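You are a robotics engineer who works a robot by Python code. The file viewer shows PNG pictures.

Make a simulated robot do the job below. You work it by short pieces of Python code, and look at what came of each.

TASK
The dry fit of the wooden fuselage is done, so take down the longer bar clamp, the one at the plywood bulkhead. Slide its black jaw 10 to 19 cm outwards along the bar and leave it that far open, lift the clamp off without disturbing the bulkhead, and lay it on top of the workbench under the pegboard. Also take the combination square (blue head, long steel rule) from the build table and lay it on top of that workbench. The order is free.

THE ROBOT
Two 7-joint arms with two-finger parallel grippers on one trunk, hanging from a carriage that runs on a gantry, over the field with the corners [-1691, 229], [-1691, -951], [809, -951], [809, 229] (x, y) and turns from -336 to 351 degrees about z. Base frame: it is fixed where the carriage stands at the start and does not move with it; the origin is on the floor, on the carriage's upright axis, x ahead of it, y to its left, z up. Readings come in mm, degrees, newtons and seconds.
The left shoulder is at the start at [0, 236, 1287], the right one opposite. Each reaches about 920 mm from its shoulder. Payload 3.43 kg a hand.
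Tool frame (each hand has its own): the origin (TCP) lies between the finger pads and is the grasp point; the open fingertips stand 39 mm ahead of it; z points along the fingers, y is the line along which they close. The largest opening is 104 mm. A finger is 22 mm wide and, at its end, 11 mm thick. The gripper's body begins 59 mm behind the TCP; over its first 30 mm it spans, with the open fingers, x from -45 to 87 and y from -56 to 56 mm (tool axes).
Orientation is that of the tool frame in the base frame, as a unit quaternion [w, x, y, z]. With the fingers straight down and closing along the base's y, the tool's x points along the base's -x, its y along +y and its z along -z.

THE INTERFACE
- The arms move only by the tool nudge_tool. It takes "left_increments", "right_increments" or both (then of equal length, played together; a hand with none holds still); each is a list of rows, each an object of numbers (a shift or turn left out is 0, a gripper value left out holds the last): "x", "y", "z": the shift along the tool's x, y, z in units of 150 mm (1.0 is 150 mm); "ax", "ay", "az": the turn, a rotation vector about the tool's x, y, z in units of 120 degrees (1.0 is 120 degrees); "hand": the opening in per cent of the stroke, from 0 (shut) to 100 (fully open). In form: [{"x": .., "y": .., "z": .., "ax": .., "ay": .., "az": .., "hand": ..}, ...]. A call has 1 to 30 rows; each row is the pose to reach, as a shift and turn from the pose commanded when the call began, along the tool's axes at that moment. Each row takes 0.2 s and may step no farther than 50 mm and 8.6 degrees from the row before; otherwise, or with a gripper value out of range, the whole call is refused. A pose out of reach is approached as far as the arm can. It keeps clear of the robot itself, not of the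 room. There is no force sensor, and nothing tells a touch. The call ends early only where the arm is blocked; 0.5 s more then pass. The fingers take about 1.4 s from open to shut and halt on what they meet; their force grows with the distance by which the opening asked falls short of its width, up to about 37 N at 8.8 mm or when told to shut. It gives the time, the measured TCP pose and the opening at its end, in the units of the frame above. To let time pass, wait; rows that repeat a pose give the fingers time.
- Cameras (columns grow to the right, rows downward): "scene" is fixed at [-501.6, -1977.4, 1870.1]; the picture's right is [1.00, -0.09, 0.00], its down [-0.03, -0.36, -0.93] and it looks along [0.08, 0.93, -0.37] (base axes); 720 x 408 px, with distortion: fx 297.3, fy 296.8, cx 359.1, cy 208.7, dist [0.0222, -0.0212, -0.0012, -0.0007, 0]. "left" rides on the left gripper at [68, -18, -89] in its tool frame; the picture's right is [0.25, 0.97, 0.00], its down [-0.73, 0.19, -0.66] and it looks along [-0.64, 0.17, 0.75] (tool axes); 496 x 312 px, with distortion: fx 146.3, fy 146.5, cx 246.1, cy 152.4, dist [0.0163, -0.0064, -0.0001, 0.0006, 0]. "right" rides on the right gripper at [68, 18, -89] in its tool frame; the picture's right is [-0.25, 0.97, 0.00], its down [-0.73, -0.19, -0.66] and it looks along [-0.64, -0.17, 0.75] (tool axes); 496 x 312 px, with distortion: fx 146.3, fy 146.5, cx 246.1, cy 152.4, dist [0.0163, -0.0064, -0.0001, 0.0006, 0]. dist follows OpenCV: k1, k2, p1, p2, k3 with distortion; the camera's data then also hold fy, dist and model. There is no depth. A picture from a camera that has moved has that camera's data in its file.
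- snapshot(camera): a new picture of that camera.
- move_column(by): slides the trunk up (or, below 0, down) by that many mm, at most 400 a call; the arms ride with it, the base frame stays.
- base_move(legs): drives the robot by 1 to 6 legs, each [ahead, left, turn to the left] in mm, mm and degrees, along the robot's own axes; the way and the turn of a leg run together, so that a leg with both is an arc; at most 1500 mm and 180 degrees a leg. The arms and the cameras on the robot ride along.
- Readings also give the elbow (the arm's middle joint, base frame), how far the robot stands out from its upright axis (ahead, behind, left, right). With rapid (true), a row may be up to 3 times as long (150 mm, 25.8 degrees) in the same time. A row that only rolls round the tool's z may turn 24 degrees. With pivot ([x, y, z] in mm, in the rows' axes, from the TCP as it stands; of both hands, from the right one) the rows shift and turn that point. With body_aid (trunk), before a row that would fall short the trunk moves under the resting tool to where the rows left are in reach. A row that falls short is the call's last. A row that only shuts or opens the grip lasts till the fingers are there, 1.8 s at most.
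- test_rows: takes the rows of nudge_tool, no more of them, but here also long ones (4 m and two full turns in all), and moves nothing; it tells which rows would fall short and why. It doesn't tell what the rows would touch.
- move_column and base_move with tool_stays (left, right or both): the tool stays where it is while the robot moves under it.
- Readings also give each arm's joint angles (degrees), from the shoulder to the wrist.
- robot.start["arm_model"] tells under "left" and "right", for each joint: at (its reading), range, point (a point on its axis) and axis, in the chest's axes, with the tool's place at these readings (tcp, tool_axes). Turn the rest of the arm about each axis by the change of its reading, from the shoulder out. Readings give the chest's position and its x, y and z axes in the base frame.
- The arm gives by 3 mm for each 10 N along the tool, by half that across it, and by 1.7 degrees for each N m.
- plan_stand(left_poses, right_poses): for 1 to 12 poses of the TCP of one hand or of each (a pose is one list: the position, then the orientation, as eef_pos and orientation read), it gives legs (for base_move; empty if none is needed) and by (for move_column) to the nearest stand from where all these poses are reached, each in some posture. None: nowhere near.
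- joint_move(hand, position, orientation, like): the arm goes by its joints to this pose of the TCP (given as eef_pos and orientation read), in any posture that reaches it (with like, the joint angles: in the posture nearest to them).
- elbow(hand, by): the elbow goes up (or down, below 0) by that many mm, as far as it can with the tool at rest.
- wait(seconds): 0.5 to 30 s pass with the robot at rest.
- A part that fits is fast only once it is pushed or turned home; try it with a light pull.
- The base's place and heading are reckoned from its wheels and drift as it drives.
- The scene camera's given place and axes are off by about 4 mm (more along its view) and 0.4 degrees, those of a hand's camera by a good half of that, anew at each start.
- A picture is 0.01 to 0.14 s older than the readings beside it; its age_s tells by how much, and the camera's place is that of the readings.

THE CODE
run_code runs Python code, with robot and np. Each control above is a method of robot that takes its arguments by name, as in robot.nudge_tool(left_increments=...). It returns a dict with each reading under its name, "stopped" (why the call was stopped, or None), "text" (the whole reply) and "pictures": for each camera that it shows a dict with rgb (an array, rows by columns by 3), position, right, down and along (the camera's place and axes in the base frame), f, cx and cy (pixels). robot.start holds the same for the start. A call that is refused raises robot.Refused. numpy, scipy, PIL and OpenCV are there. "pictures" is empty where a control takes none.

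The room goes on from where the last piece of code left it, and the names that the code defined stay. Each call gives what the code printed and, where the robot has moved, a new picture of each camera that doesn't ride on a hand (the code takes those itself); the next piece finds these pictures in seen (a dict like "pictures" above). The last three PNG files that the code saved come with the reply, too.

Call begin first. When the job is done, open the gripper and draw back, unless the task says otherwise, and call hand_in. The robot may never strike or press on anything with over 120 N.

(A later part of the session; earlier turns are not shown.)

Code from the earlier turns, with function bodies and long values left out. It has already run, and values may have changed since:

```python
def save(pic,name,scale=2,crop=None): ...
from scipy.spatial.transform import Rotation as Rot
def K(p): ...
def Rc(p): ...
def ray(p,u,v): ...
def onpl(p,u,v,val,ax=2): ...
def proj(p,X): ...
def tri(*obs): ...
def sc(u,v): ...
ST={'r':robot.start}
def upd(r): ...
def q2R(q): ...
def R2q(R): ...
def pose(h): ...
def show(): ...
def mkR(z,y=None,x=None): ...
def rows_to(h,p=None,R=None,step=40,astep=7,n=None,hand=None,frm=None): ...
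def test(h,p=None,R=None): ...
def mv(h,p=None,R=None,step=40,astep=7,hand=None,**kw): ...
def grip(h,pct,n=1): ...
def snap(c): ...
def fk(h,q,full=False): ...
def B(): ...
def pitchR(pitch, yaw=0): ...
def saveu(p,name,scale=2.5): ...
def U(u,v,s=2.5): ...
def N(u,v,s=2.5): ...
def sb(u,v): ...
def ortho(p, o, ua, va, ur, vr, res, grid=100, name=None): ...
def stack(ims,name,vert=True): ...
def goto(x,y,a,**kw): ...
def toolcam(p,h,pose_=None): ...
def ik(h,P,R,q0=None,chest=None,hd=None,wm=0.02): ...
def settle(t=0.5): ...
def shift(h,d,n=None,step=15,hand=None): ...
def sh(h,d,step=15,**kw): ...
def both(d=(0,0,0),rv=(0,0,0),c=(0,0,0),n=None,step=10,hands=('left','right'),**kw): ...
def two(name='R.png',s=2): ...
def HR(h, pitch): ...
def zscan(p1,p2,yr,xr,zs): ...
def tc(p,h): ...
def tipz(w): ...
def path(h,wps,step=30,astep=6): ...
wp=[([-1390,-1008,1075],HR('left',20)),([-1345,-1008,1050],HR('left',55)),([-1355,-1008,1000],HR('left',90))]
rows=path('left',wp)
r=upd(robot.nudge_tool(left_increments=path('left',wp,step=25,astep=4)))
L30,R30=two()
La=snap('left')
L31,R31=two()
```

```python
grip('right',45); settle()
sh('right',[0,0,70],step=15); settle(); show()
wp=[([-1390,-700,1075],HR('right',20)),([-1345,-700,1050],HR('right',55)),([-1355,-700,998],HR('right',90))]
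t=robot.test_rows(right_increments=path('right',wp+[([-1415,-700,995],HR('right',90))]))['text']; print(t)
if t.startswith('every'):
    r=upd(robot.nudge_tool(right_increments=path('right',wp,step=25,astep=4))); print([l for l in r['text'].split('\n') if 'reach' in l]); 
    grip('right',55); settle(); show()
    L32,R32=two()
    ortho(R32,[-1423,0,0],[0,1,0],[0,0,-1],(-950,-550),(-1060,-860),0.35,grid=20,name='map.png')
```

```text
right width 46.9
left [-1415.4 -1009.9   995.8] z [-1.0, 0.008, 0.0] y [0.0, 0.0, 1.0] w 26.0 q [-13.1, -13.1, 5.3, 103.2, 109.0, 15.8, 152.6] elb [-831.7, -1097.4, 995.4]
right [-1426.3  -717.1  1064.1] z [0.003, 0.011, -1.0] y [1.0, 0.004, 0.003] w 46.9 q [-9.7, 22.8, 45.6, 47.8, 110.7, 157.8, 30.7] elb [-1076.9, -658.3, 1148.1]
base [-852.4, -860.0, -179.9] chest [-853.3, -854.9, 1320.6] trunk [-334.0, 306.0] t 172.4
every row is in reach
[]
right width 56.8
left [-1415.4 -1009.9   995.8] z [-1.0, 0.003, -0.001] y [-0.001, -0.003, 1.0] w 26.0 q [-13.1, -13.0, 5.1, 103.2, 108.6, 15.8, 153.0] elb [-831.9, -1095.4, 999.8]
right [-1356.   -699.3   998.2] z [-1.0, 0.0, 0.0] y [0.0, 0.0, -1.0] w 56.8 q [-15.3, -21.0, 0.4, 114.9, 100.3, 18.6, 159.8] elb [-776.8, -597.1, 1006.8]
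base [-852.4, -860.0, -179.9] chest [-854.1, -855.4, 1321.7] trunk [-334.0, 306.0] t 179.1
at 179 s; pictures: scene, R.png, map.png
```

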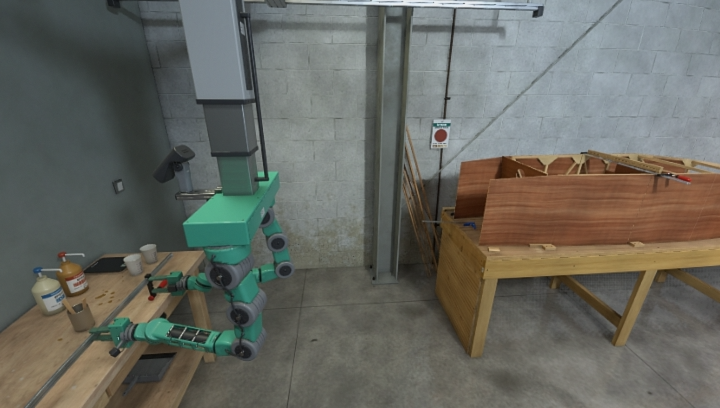

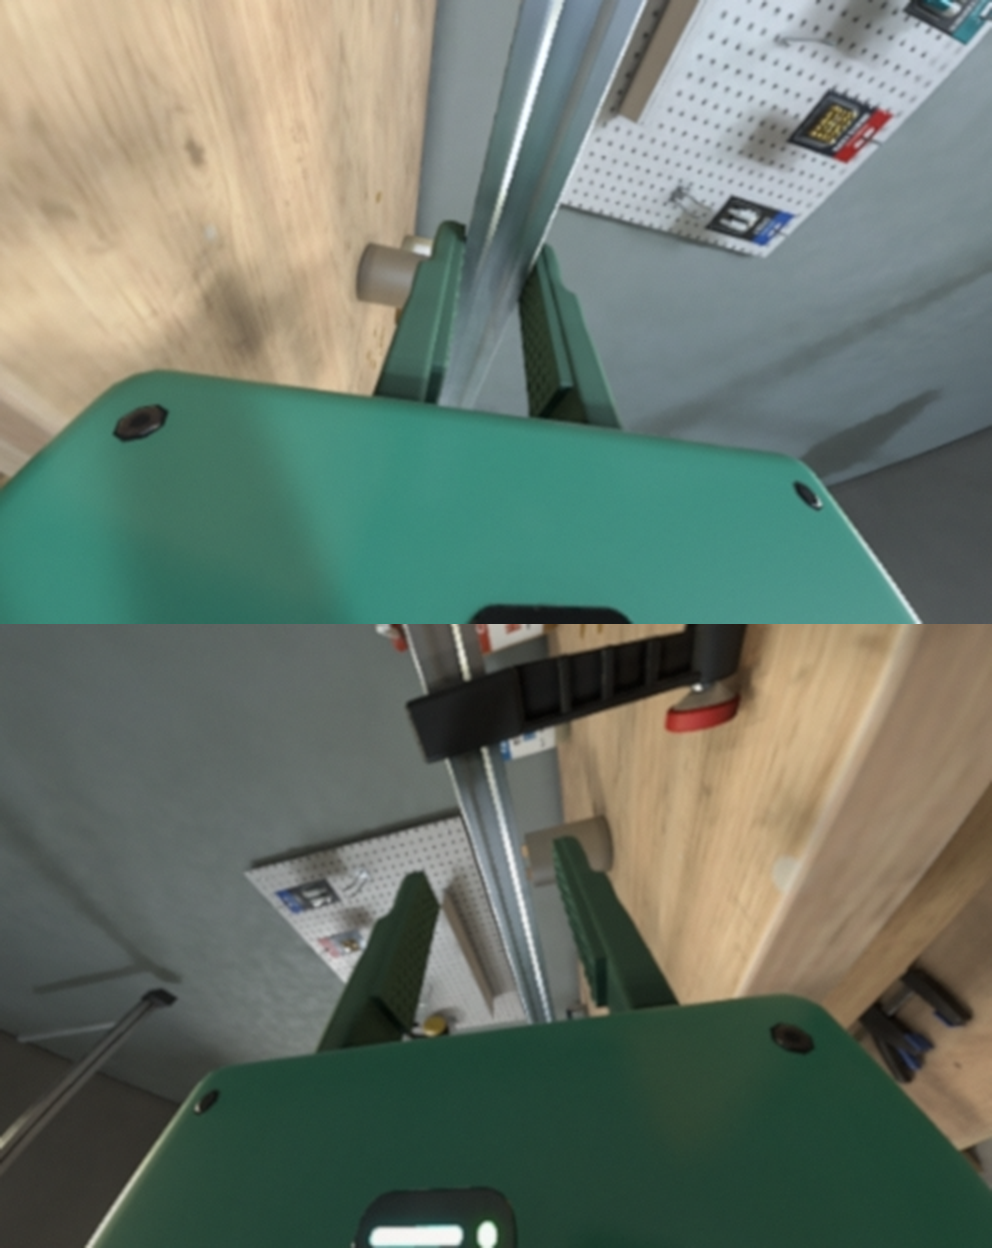

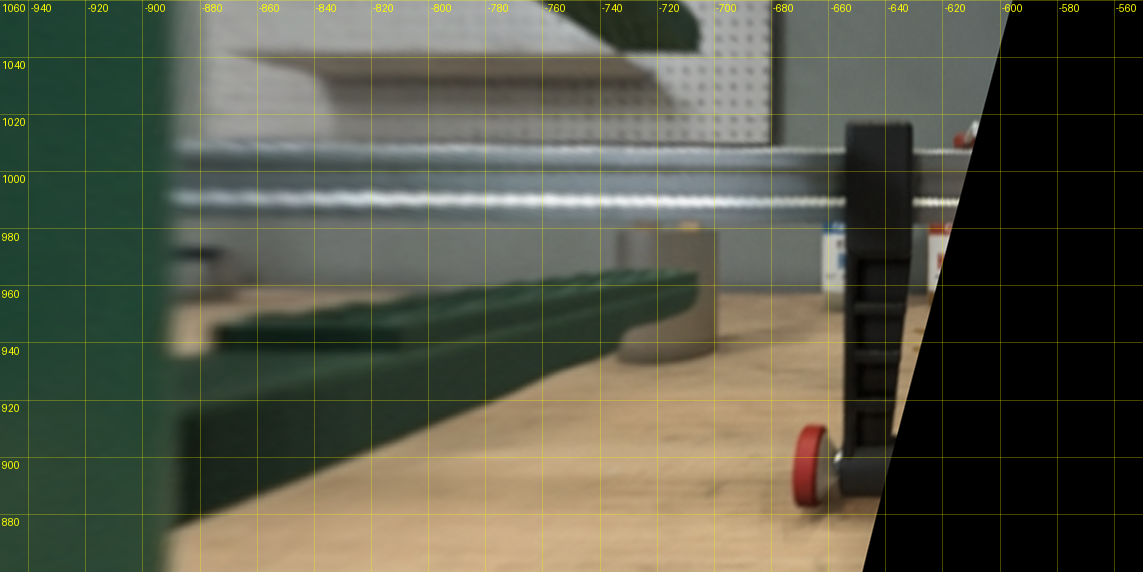

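```python
mv('right',[-1400,-700,995.6],HR('right',90),step=10); settle()
mv('right',[-1415.5,-700,995.6],HR('right',90),step=5); settle(); show()
grip('right',30); grip('right',0); settle(); show()
L33,R33=two()
GL,GR=pose('left'),pose('right')
# dry run of the roll about the screw axis
both([0,0,8],rv=[0,-88,0],c=[-1427.5,0,897],n=22,test=True)
```

```text
left [-1415.4 -1009.9   995.8] z [-1.0, 0.003, -0.001] y [-0.001, -0.003, 1.0] w 26.0 q [-13.1, -13.0, 5.1, 103.2, 108.6, 15.8, 153.0] elb [-831.9, -1095.4, 999.8]
right [-1417.1  -700.4   996.7] z [-1.0, 0.0, 0.0] y [0.0, 0.0, -1.0] w 56.8 q [-12.9, -11.7, 2.7, 104.5, 107.6, 16.3, 153.6] elb [-832.7, -616.0, 999.4]
base [-852.4, -860.0, -179.9] chest [-854.1, -855.4, 1321.7] trunk [-334.0, 306.0] t 182.8
right width 30.5
right width 26.0
left [-1415.3 -1010.    995.8] z [-1.0, 0.003, -0.001] y [-0.001, -0.003, 1.0] w 26.0 q [-13.1, -13.0, 5.1, 103.2, 108.6, 15.8, 153.0] elb [-831.9, -1095.4, 999.8]
right [-1417.6  -700.3   996.4] z [-1.0, 0.0, 0.0] y [0.0, 0.0, -1.0] w 26.0 q [-12.9, -11.8, 2.7, 104.4, 107.8, 16.3, 153.5] elb [-832.8, -616.4, 998.9]
base [-852.4, -860.0, -179.9] chest [-854.0, -855.4, 1321.7] trunk [-334.0, 306.0] t 185.1
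every row is in reach
at 185 s; pictures: scene, R.png
```

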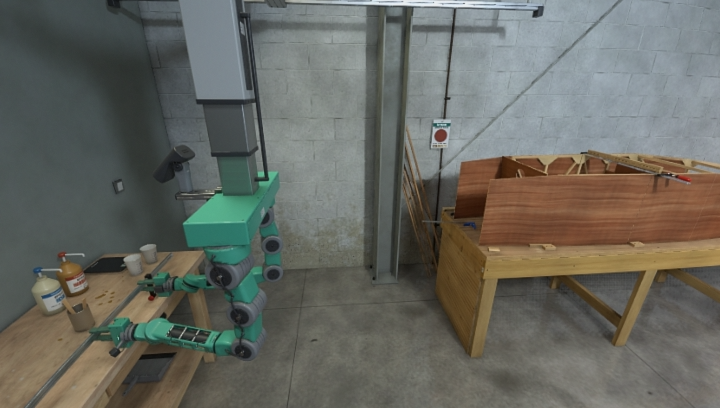

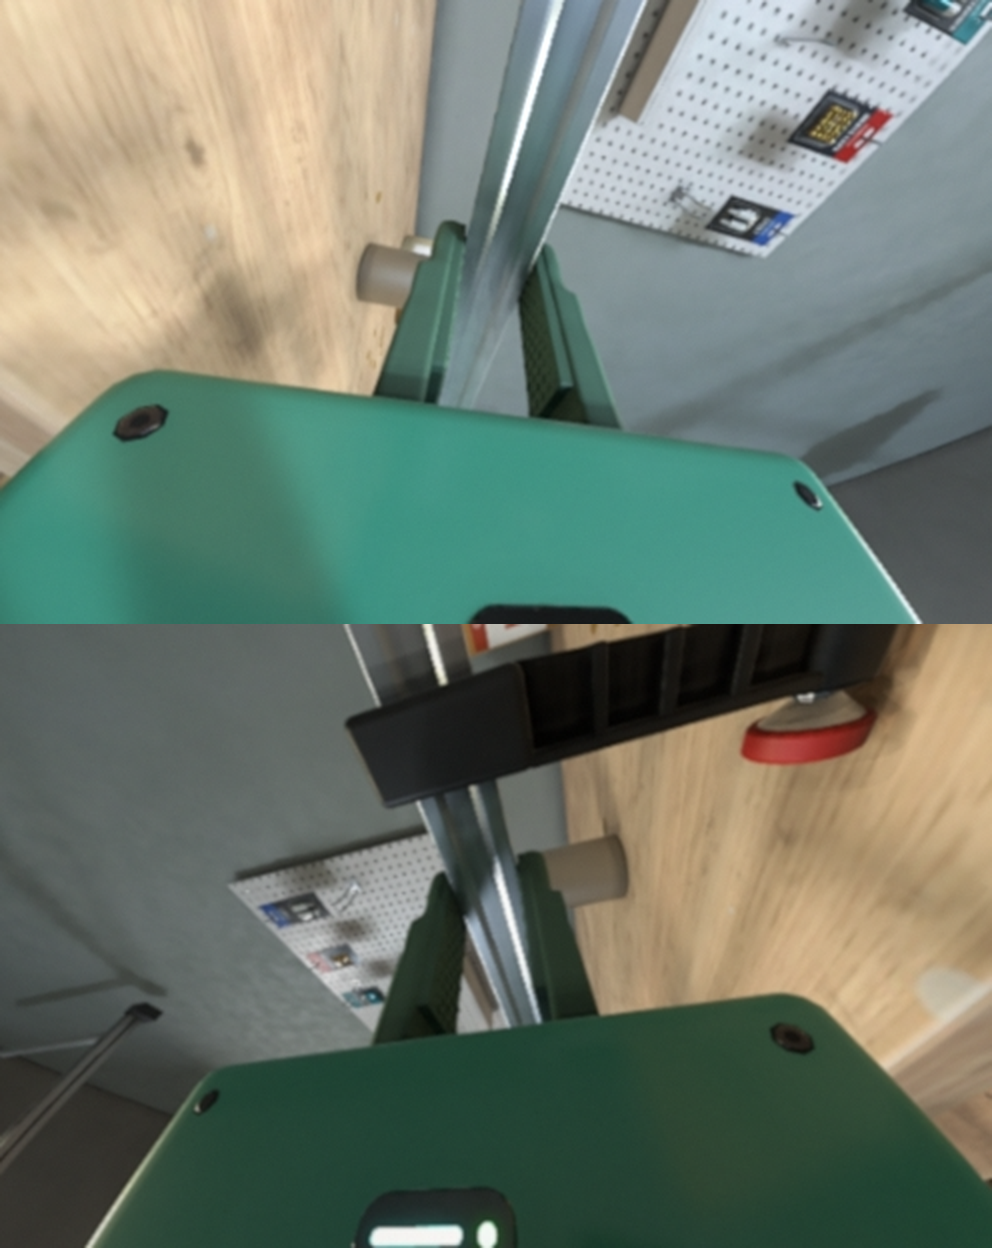

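```python
both([0,0,12],step=3); settle(); show()
both(rv=[0,-45,0],c=[-1427.5,0,909],n=22); settle(); show()
L34,R34=two()
save(snap('scene'),'scene.png',4,(0,200,280,408))
```

```text
left [-1414.3 -1009.8  1004. ] z [-1.0, 0.004, -0.008] y [-0.008, -0.008, 1.0] w 26.0 q [-13.1, -14.3, 7.6, 103.3, 114.1, 16.7, 147.3] elb [-832.0, -1093.2, 1000.7]
right [-1414.8  -701.1  1006. ] z [-1.0, 0.002, -0.006] y [0.006, 0.004, -1.0] w 26.0 q [-13.0, -13.1, 5.3, 104.7, 113.7, 17.2, 146.6] elb [-834.7, -612.7, 997.4]
base [-852.4, -860.0, -179.9] chest [-851.8, -855.3, 1320.2] trunk [-334.0, 306.0] t 186.9
left [-1485.5 -1008.9   988.8] z [-0.706, 0.003, -0.708] y [-0.708, 0.0, 0.706] w 26.0 q [-9.7, 2.4, 29.7, 78.8, 150.6, 78.5, 77.4] elb [-976.2, -1072.4, 1041.2]
right [-1487.4  -700.1   986.3] z [-0.707, -0.002, -0.707] y [0.707, 0.001, -0.707] w 26.0 q [-9.2, 4.2, 25.7, 81.2, 150.7, 78.6, 77.2] elb [-975.9, -638.3, 1038.9]
base [-852.4, -860.0, -179.9] chest [-851.6, -855.3, 1320.2] trunk [-334.0, 306.0] t 192.3
at 192 s; pictures: scene, R.png, scene.png
```

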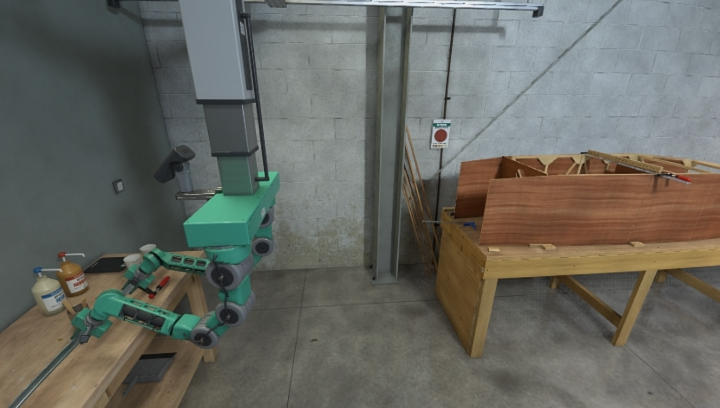

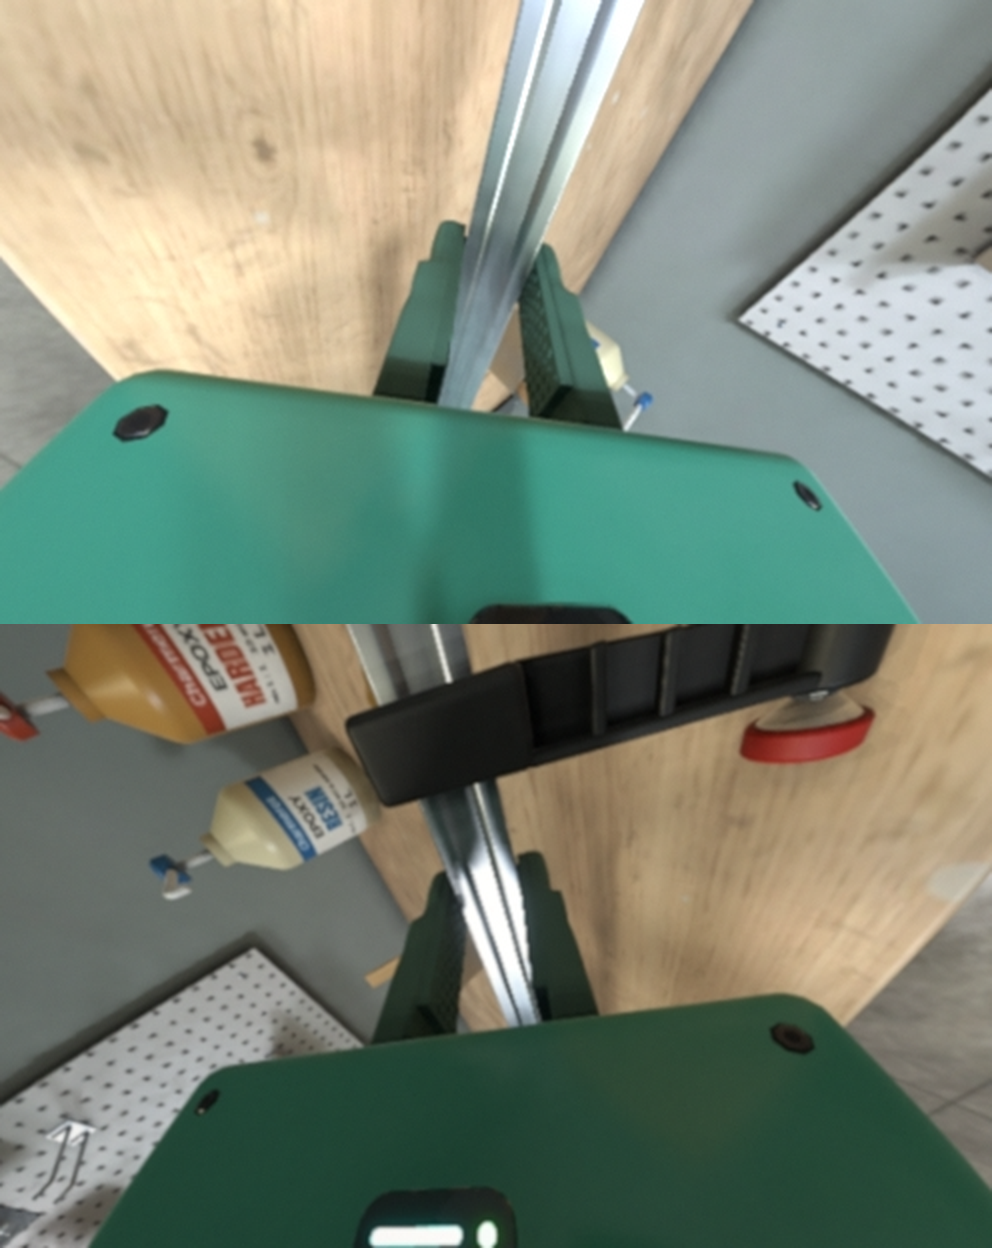

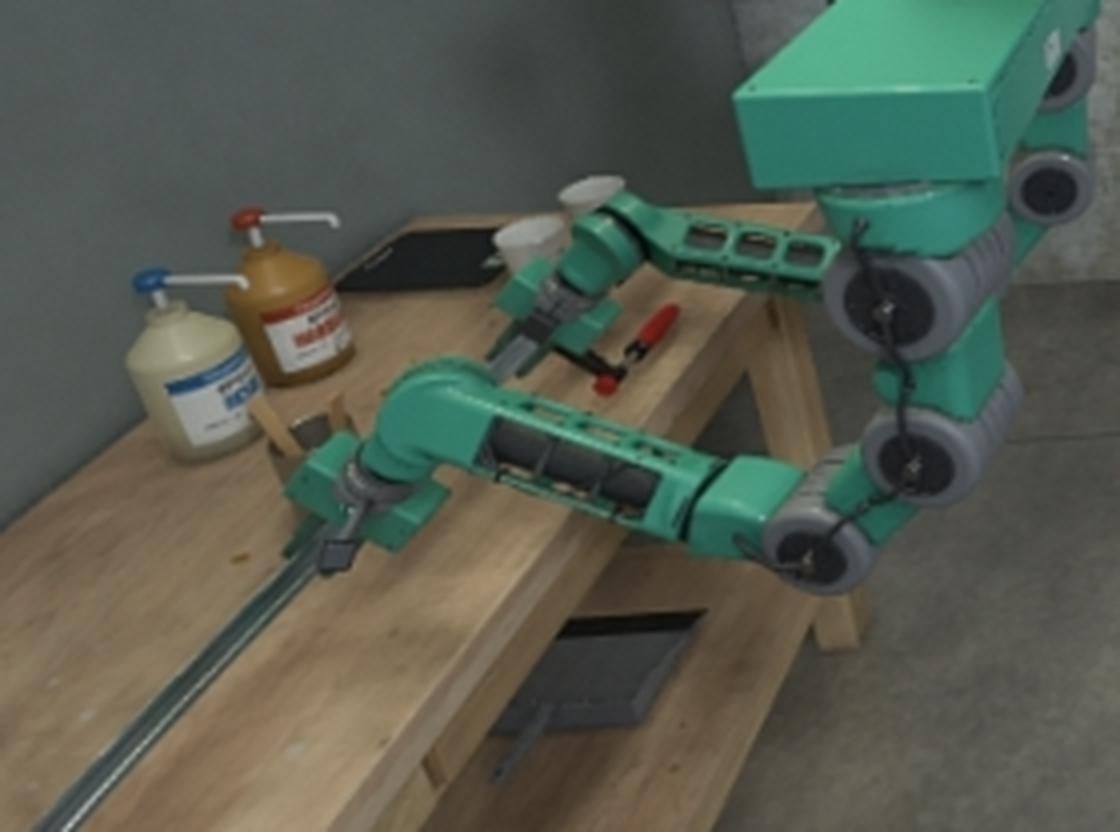

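```python
r=upd(robot.move_column(by=-60,tool_stays='both')); settle(); show()
r=both([0,0,-14],rv=[0,-46,0],c=[-1427.5,0,909],n=22,test=True)
if r['text'].startswith('every'):
    both(rv=[0,-45,0],c=[-1427.5,0,909],n=22); settle(); show()
L35,R35=two()
save(snap('scene'),'scene.png',4,(0,200,280,408))
```

```text
left [-1485.3 -1009.4   988.8] z [-0.705, 0.003, -0.709] y [-0.709, -0.001, 0.705] w 26.0 q [-9.6, 4.2, 33.2, 80.9, 147.4, 87.9, 73.0] elb [-989.4, -1066.7, 996.9]
right [-1485.4  -699.9   985.5] z [-0.708, -0.001, -0.706] y [0.706, 0.003, -0.708] w 26.0 q [-9.3, 7.0, 27.2, 84.6, 147.2, 88.5, 72.5] elb [-994.3, -644.5, 989.7]
base [-852.4, -860.0, -179.9] chest [-850.9, -855.3, 1262.2] trunk [-274.0, 366.0] t 194.4
every row is in reach
left [-1524.7 -1011.    923.3] z [0.003, 0.003, -1.0] y [-1.0, 0.0, -0.003] w 26.0 q [-7.0, 57.6, 11.8, 24.1, 142.3, 114.6, 59.0] elb [-1151.6, -1053.7, 1155.0]
right [-1525.3  -699.2   921.6] z [-0.004, 0.001, -1.0] y [1.0, 0.0, -0.004] w 26.0 q [-6.7, 56.2, 10.2, 28.8, 141.1, 116.4, 57.9] elb [-1148.8, -656.1, 1144.6]
base [-852.4, -860.0, -179.9] chest [-850.9, -855.3, 1262.2] trunk [-274.0, 366.0] t 199.7
at 200 s; pictures: scene, R.png, scene.png
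```

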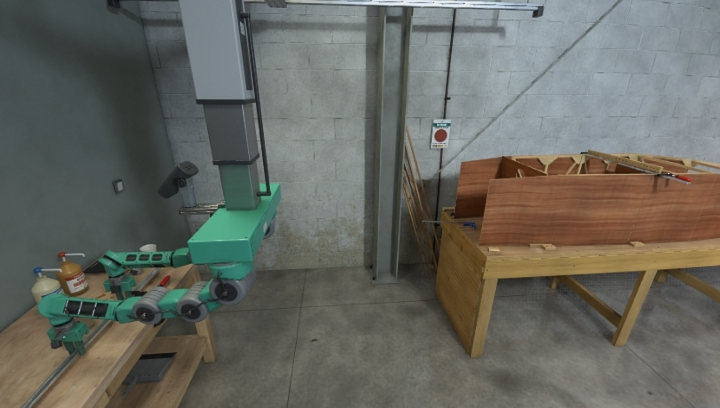

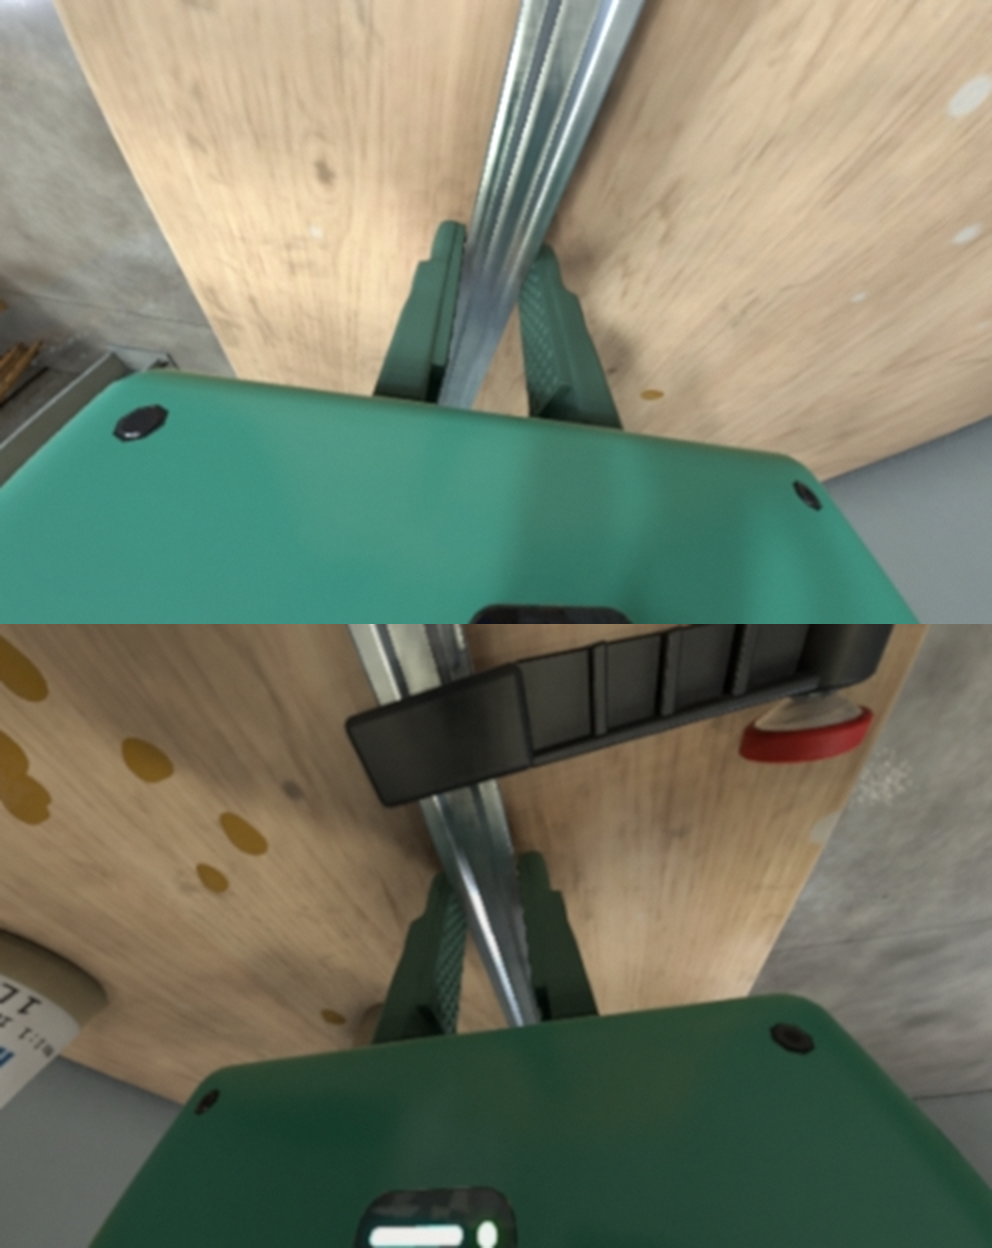

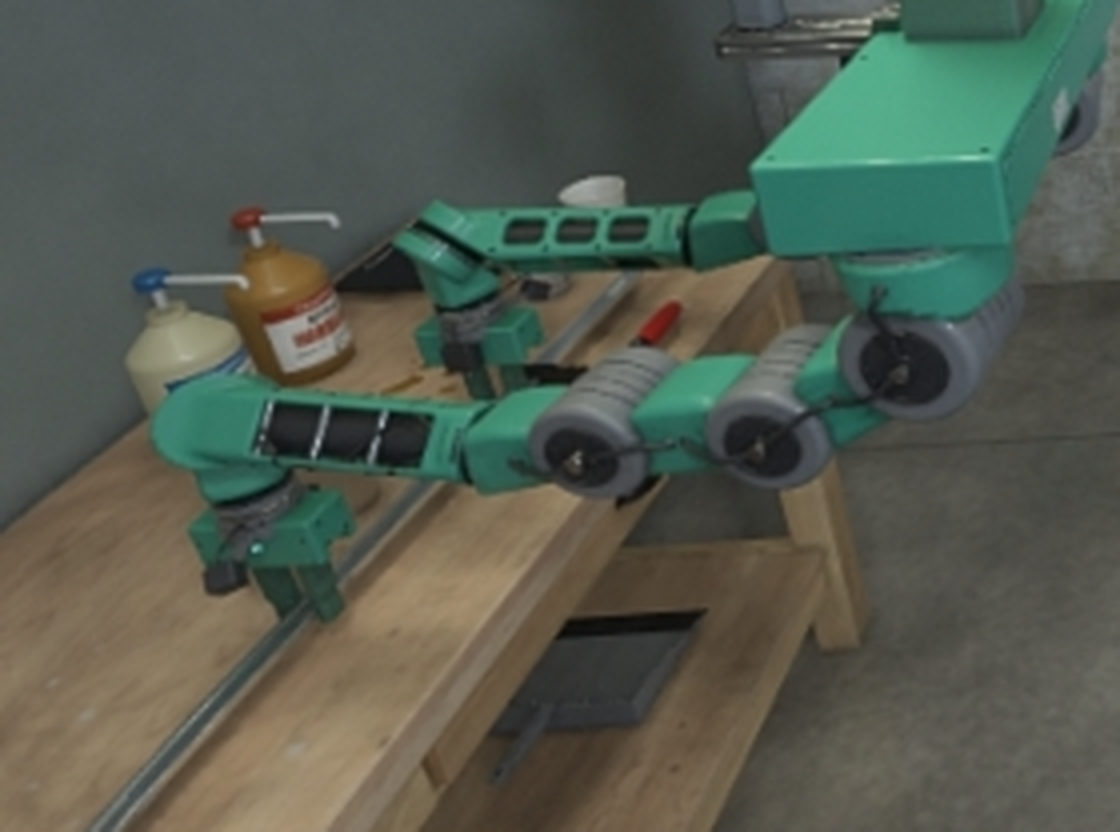

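```python
def brief():
    pl,Rl=pose('left');pr,Rr=pose('right'); print(pl,pr,np.round(Rl[:,2],3).tolist(),np.round(Rr[:,2],3).tolist(),ST['r']['left_width'],ST['r']['right_width'])
both([-3,0,-7],n=4); settle(); brief()
both([0,0,-3],n=2); settle(); brief()
both([0,0,-2],n=2); settle(); brief()
both(rv=[0,-1.5,0],c=[-1430,0,898],n=3); settle(); brief()
L36,R36=two()
```

```text
[-1526.6 -1010.1   917.5] [-1527.8  -700.3   916.7] [0.004, 0.001, -1.0] [-0.006, -0.0, -1.0] 26.0 26.0
[-1526.1 -1010.9   914.4] [-1527.2  -699.7   914.2] [0.004, 0.007, -1.0] [-0.004, 0.001, -1.0] 26.0 26.0
[-1526.2 -1010.5   912.4] [-1526.5  -700.3   911.8] [0.004, 0.004, -1.0] [-0.006, -0.0, -1.0] 26.0 26.0
[-1527.6 -1010.2   908.2] [-1527.7  -700.2   909. ] [0.035, 0.007, -0.999] [0.021, 0.001, -1.0] 26.0 26.0
at 205 s; pictures: scene, R.png
```

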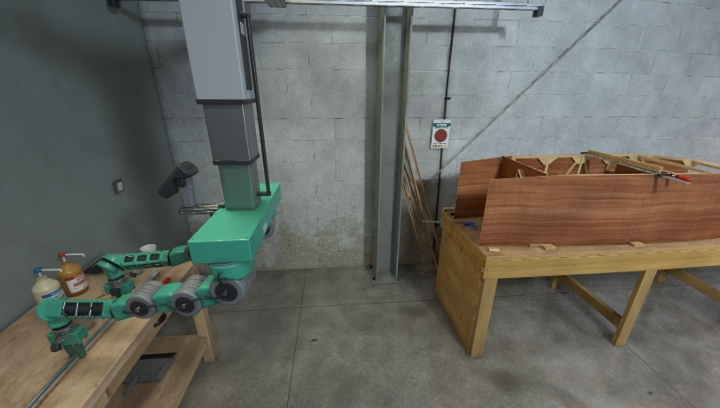

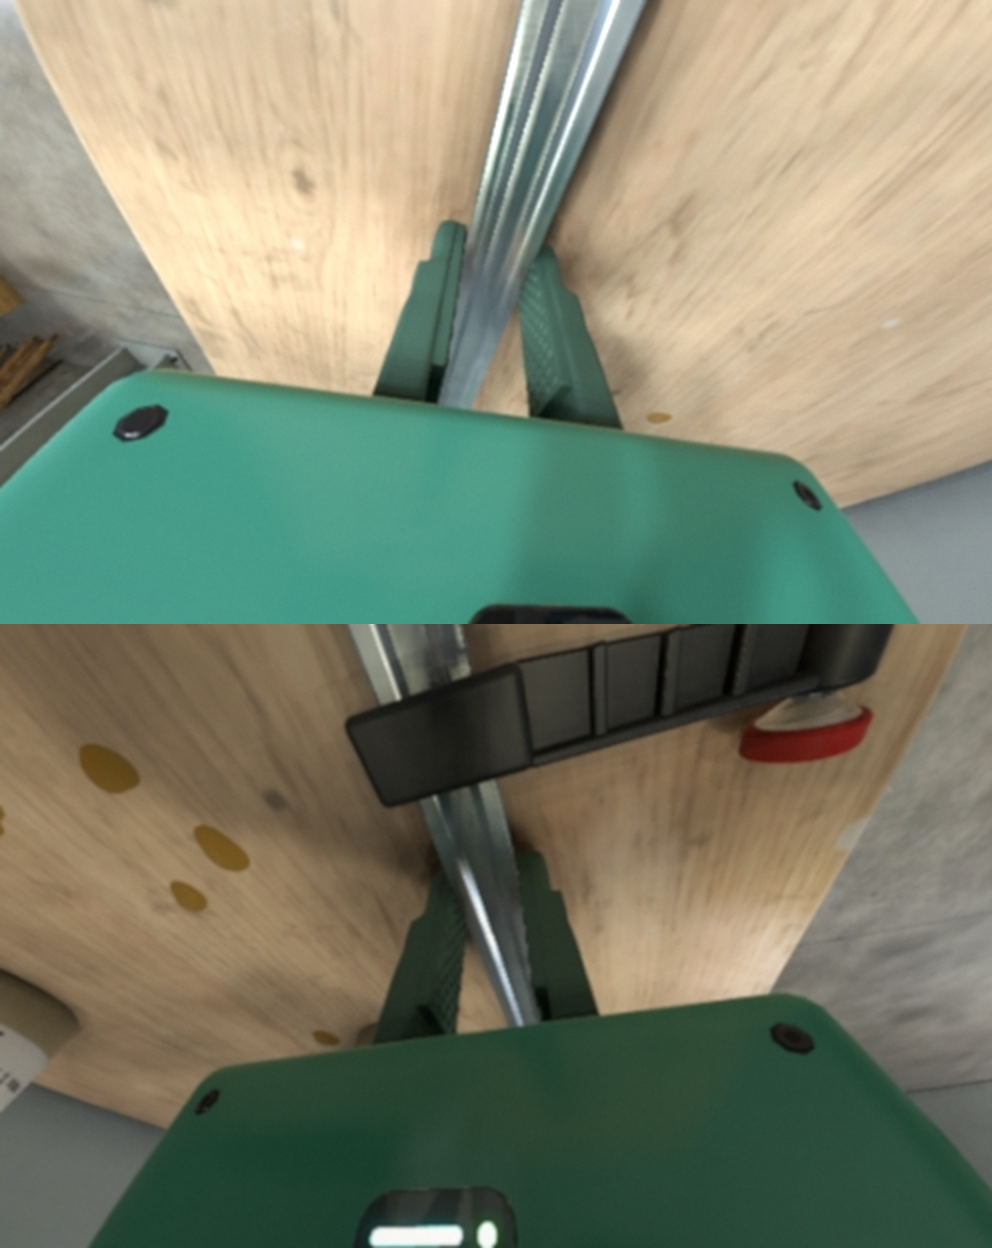

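```python
both([0,0,-1.2],n=1); settle(); brief()
r=upd(robot.nudge_tool(left_increments=[{'hand':32}],right_increments=[{'hand':32}])); settle(); brief()
La,Ra=two('L.png')
both([0,0,6],n=3); 
r=upd(robot.nudge_tool(left_increments=[{'hand':42}],right_increments=[{'hand':42}])); 
both([0,0,60],step=10); settle(); brief()
L37,R37=two()
```

```text
[-1528.3 -1009.9   907.1] [-1527.6  -699.8   906.8] [0.035, 0.007, -0.999] [0.021, 0.001, -1.0] 26.0 26.0
[-1530.3 -1010.4   909.8] [-1528.   -702.2   910.6] [0.03, 0.007, -1.0] [0.027, 0.002, -1.0] 32.7 33.5
[-1528.3 -1008.9   976. ] [-1528.8  -700.5   975.8] [0.028, 0.006, -1.0] [0.027, 0.002, -1.0] 43.5 43.6
at 213 s; pictures: scene, L.png, R.png
```

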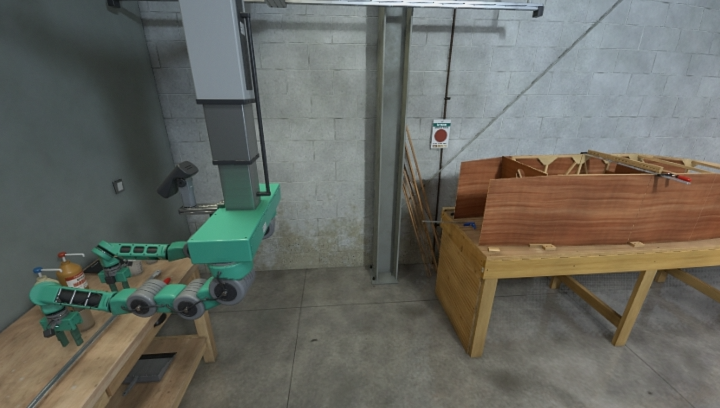

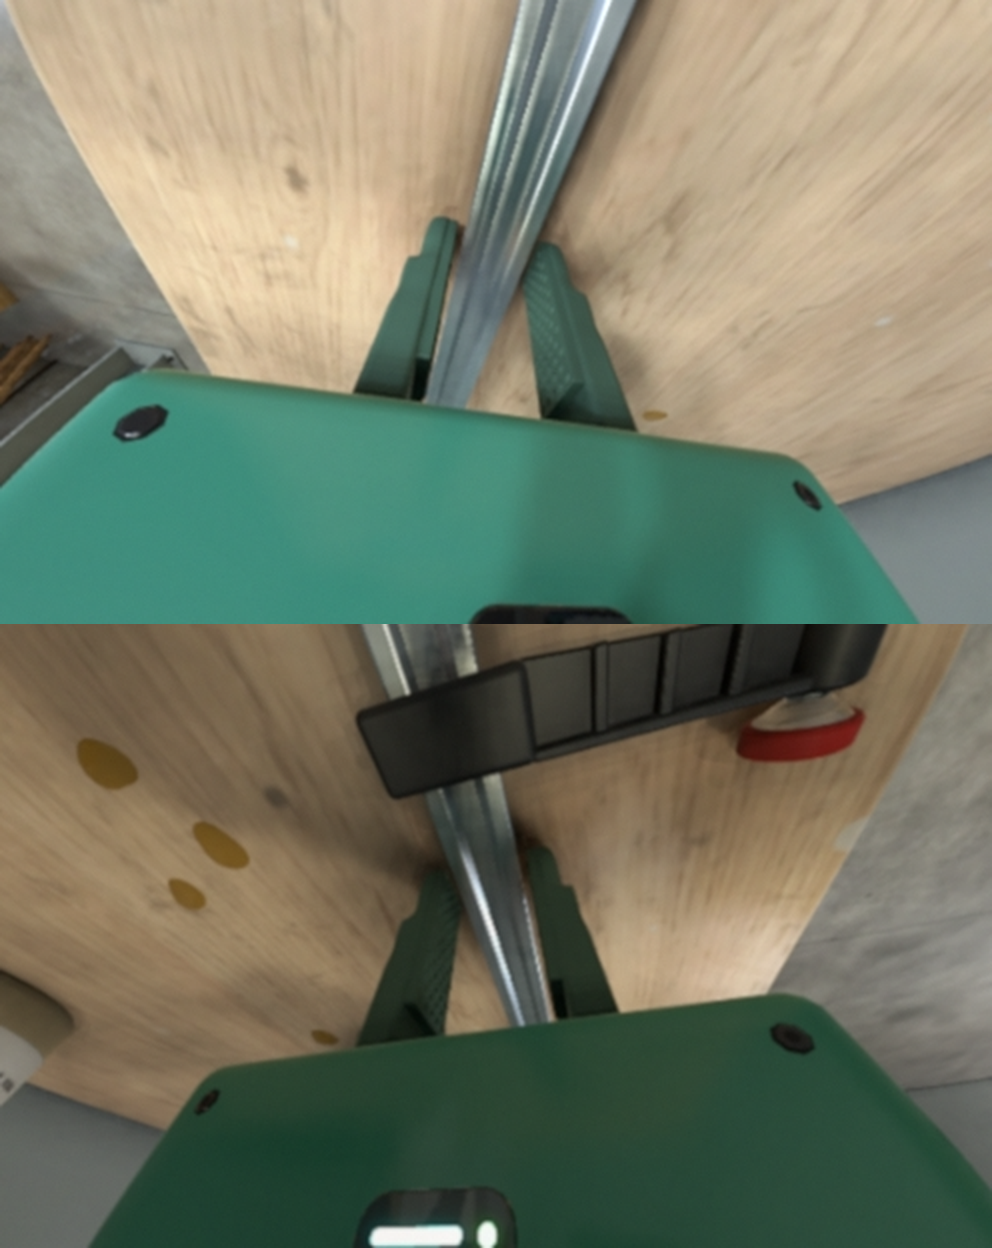

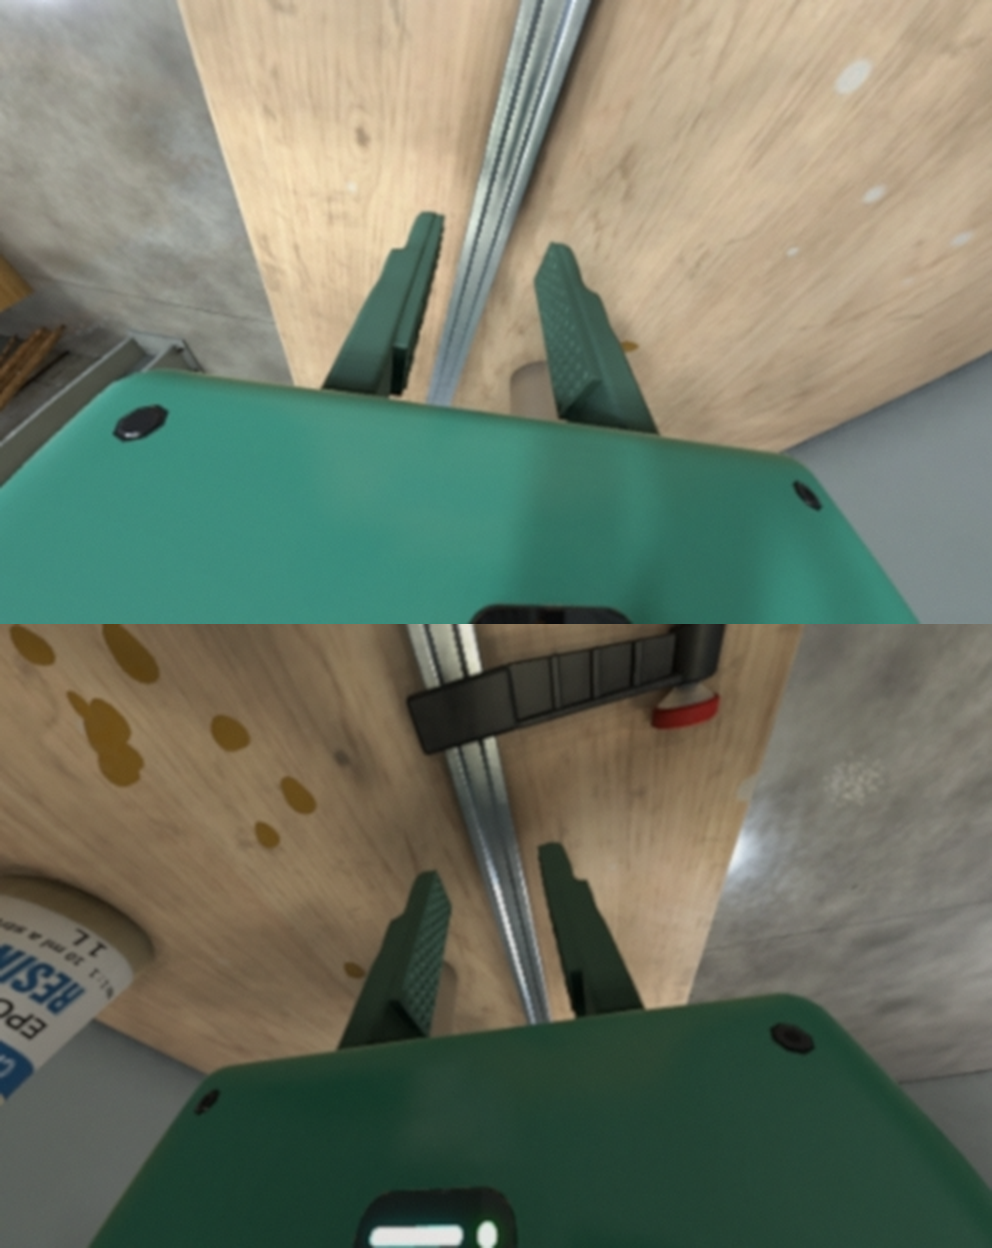

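```python
r=upd(robot.move_column(by=300)); 
r=upd(robot.nudge_tool(left_increments=[{'hand':100}],right_increments=[{'hand':100}]))
b,Rb=B()
mv('left',[-1400,-1150,1300],Rb@pitchR(5)); mv('right',[-1400,-600,1300],Rb@pitchR(5)); settle(); show()
L38,R38=two()
stack([ortho(p,[0,0,897],[0,1,0],[1,0,0],(-1560,-300),(-1760,-1320),0.9,grid=50) for p in (L38,R38)],'map.png')
```

```text
left [-1400.4 -1151.9  1299.9] z [-0.084, -0.002, -0.996] y [0.002, -1.0, 0.002] w 103.5 q [6.3, 9.5, 50.9, 59.0, 116.4, 152.7, 109.8] elb [-1038.9, -1112.0, 1364.2]
right [-1401.6  -600.2  1301.1] z [-0.086, -0.002, -0.996] y [0.0, -1.0, 0.002] w 103.7 q [2.3, 10.3, 47.3, 63.3, 113.3, 156.0, 111.0] elb [-1040.6, -612.6, 1353.5]
base [-852.4, -860.0, -179.9] chest [-852.6, -855.0, 1568.7] trunk [-582.0, 58.0] t 224.9
at 225 s; pictures: scene, R.png, map.png
```

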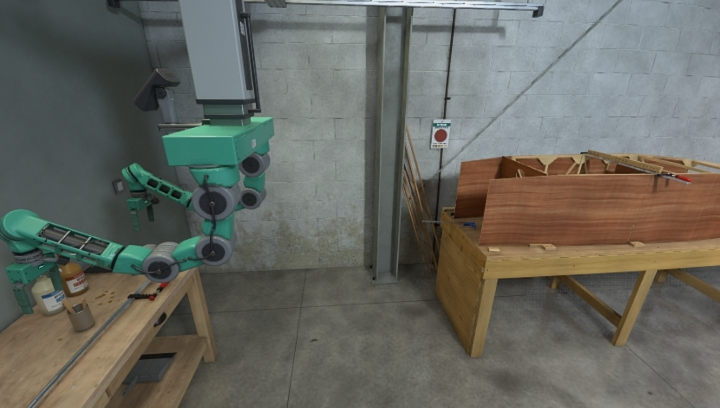

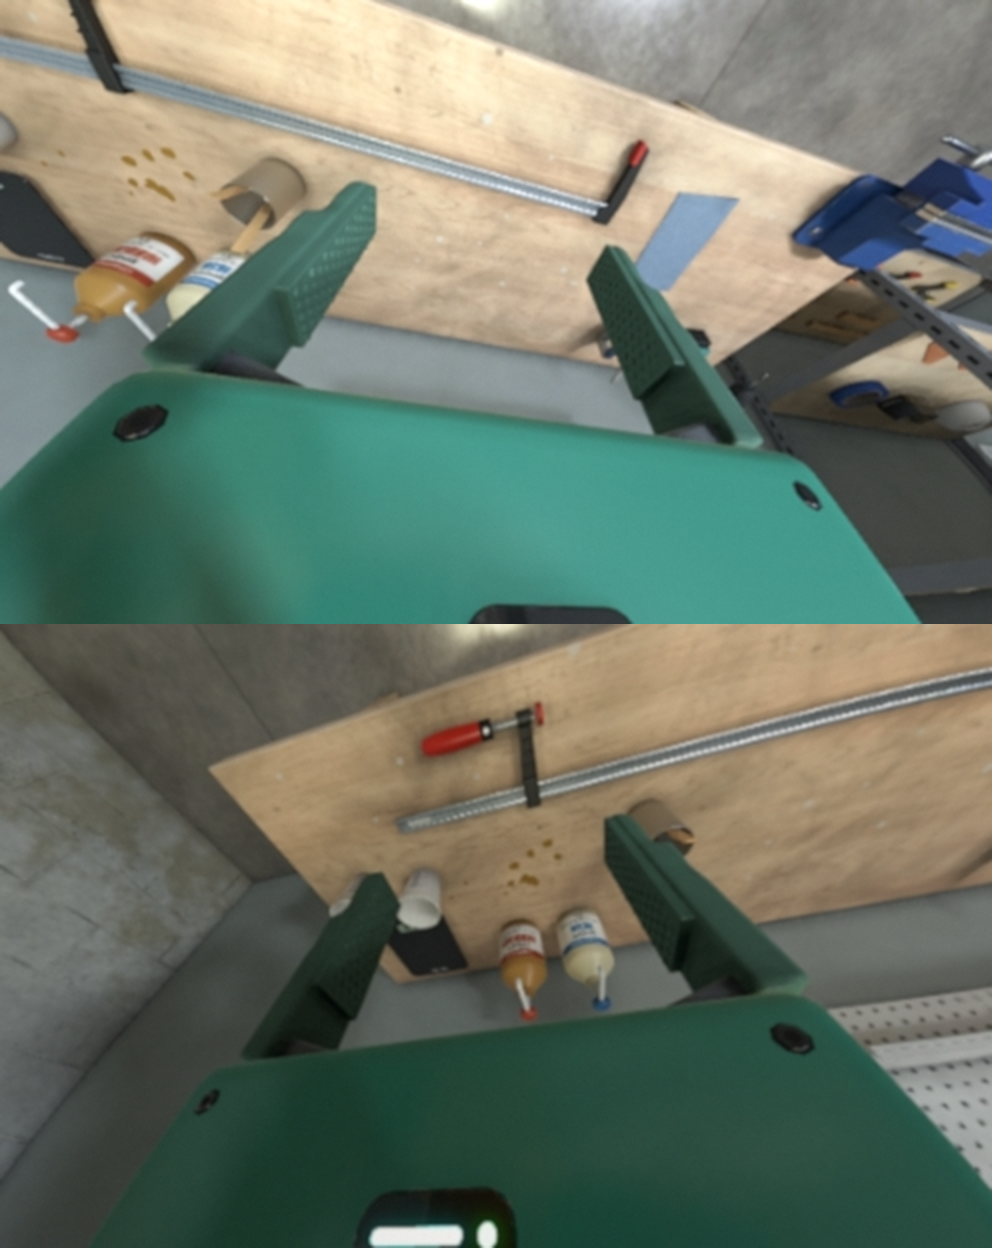

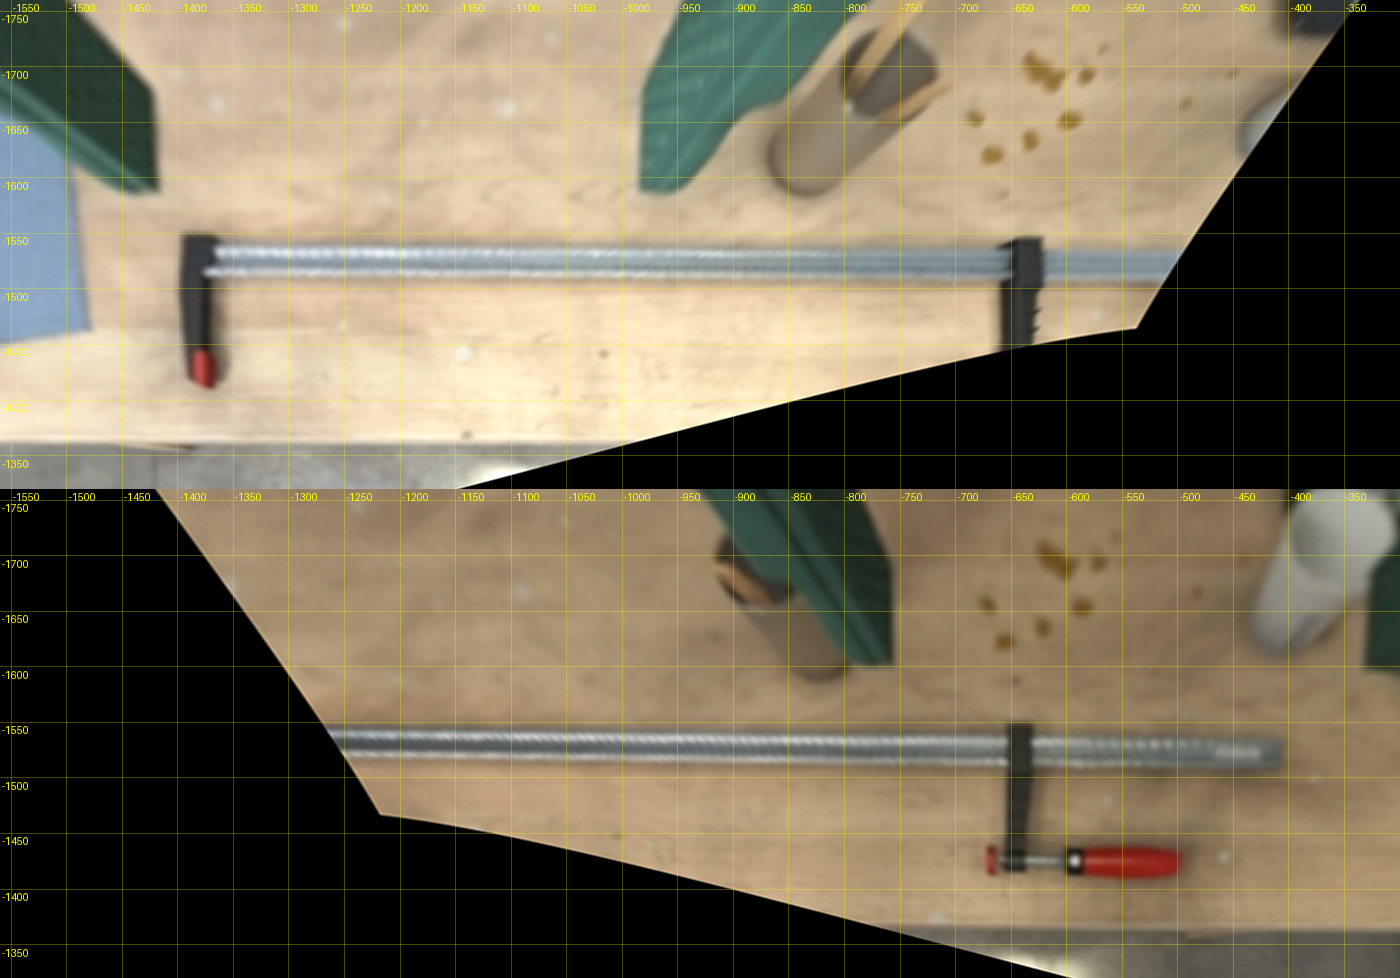

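```python
b,Rb=B()
mv('left',b+Rb@[480,236,1300],Rb@pitchR(5)); mv('right',b+Rb@[480,-236,1300],Rb@pitchR(5))
r=upd(robot.base_move(legs=[[-400,-300,0],[0,0,179.9]])); show()
r=goto(-150,-100,0); settle(); show()
L39,R39=two()
stack([ortho(p,[0,0,890],[0,-1,0],[-1,0,0],(-400,300),(-800,-150),0.9,grid=50) for p in (L39,R39)],'map.png',vert=False)
```

```text
mv left err [2.2 1.1 3. ] 0.2
low a turn about the tool's z of: [300.0, -60.0]
trunk travel left (down, up): [-582.0, 58.0]
robot x, y, heading: [-852.4, -860.0, -179.9]
stands out: [585.0, 111.0, 307.0, 323.0]
chest position: [-854.1, -855.0, 1583.6]
chest axes: [[-1.0, -0.0028, 0.0001], [0.0028, -1.0, 0.0], [0.0001, 0.0, 1.0]]
mv right err [-1.5 -3.1  0.3] 0.2
low a turn about the tool's z of: [60.0, -300.0]
trunk travel left (down, up): [-598.0, 42.0]
robot x, y, heading: [-852.4, -860.0, -179.9]
stands out: [520.0, 111.0, 307.0, 308.0]
chest position: [-854.1, -855.0, 1583.6]
chest axes: [[-1.0, -0.0029, 0.0001], [0.0029, -1.0, 0.0], [0.0001, 0.0, 1.0]]
left [  20.  -319.  1301.4] z [0.088, -0.002, -0.996] y [0.004, 1.0, -0.002] w 103.5 q [0.5, -13.4, 66.4, 67.0, 115.1, 153.8, 114.5] elb [-342.4, -320.2, 1359.4]
right [  20.3 -788.5 1300.3] z [0.086, -0.0, -0.996] y [0.008, 1.0, 0.0] w 103.7 q [-0.7, -6.1, 52.5, 76.7, 105.4, 164.3, 106.3] elb [-335.8, -790.9, 1341.2]
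base [-458.9, -553.9, -0.3] chest [-458.4, -556.3, 1584.9] trunk [-598.0, 42.0] t 237.0
left [ 327.5  147.7 1301.3] z [0.088, -0.002, -0.996] y [0.0, 1.0, -0.002] w 103.5 q [0.5, -13.4, 66.4, 67.0, 115.0, 153.8, 114.5] elb [-36.3, 145.5, 1359.3]
right [ 332.4 -322.7 1300.1] z [0.088, 0.0, -0.996] y [0.0, 1.0, 0.0] w 103.7 q [-0.7, -6.1, 52.5, 76.7, 105.4, 164.3, 106.3] elb [-23.6, -326.8, 1337.5]
base [-143.4, -91.5, 0.0] chest [-150.5, -93.3, 1584.6] trunk [-598.0, 42.0] t 241.1
at 241 s; pictures: scene, R.png, map.png
```

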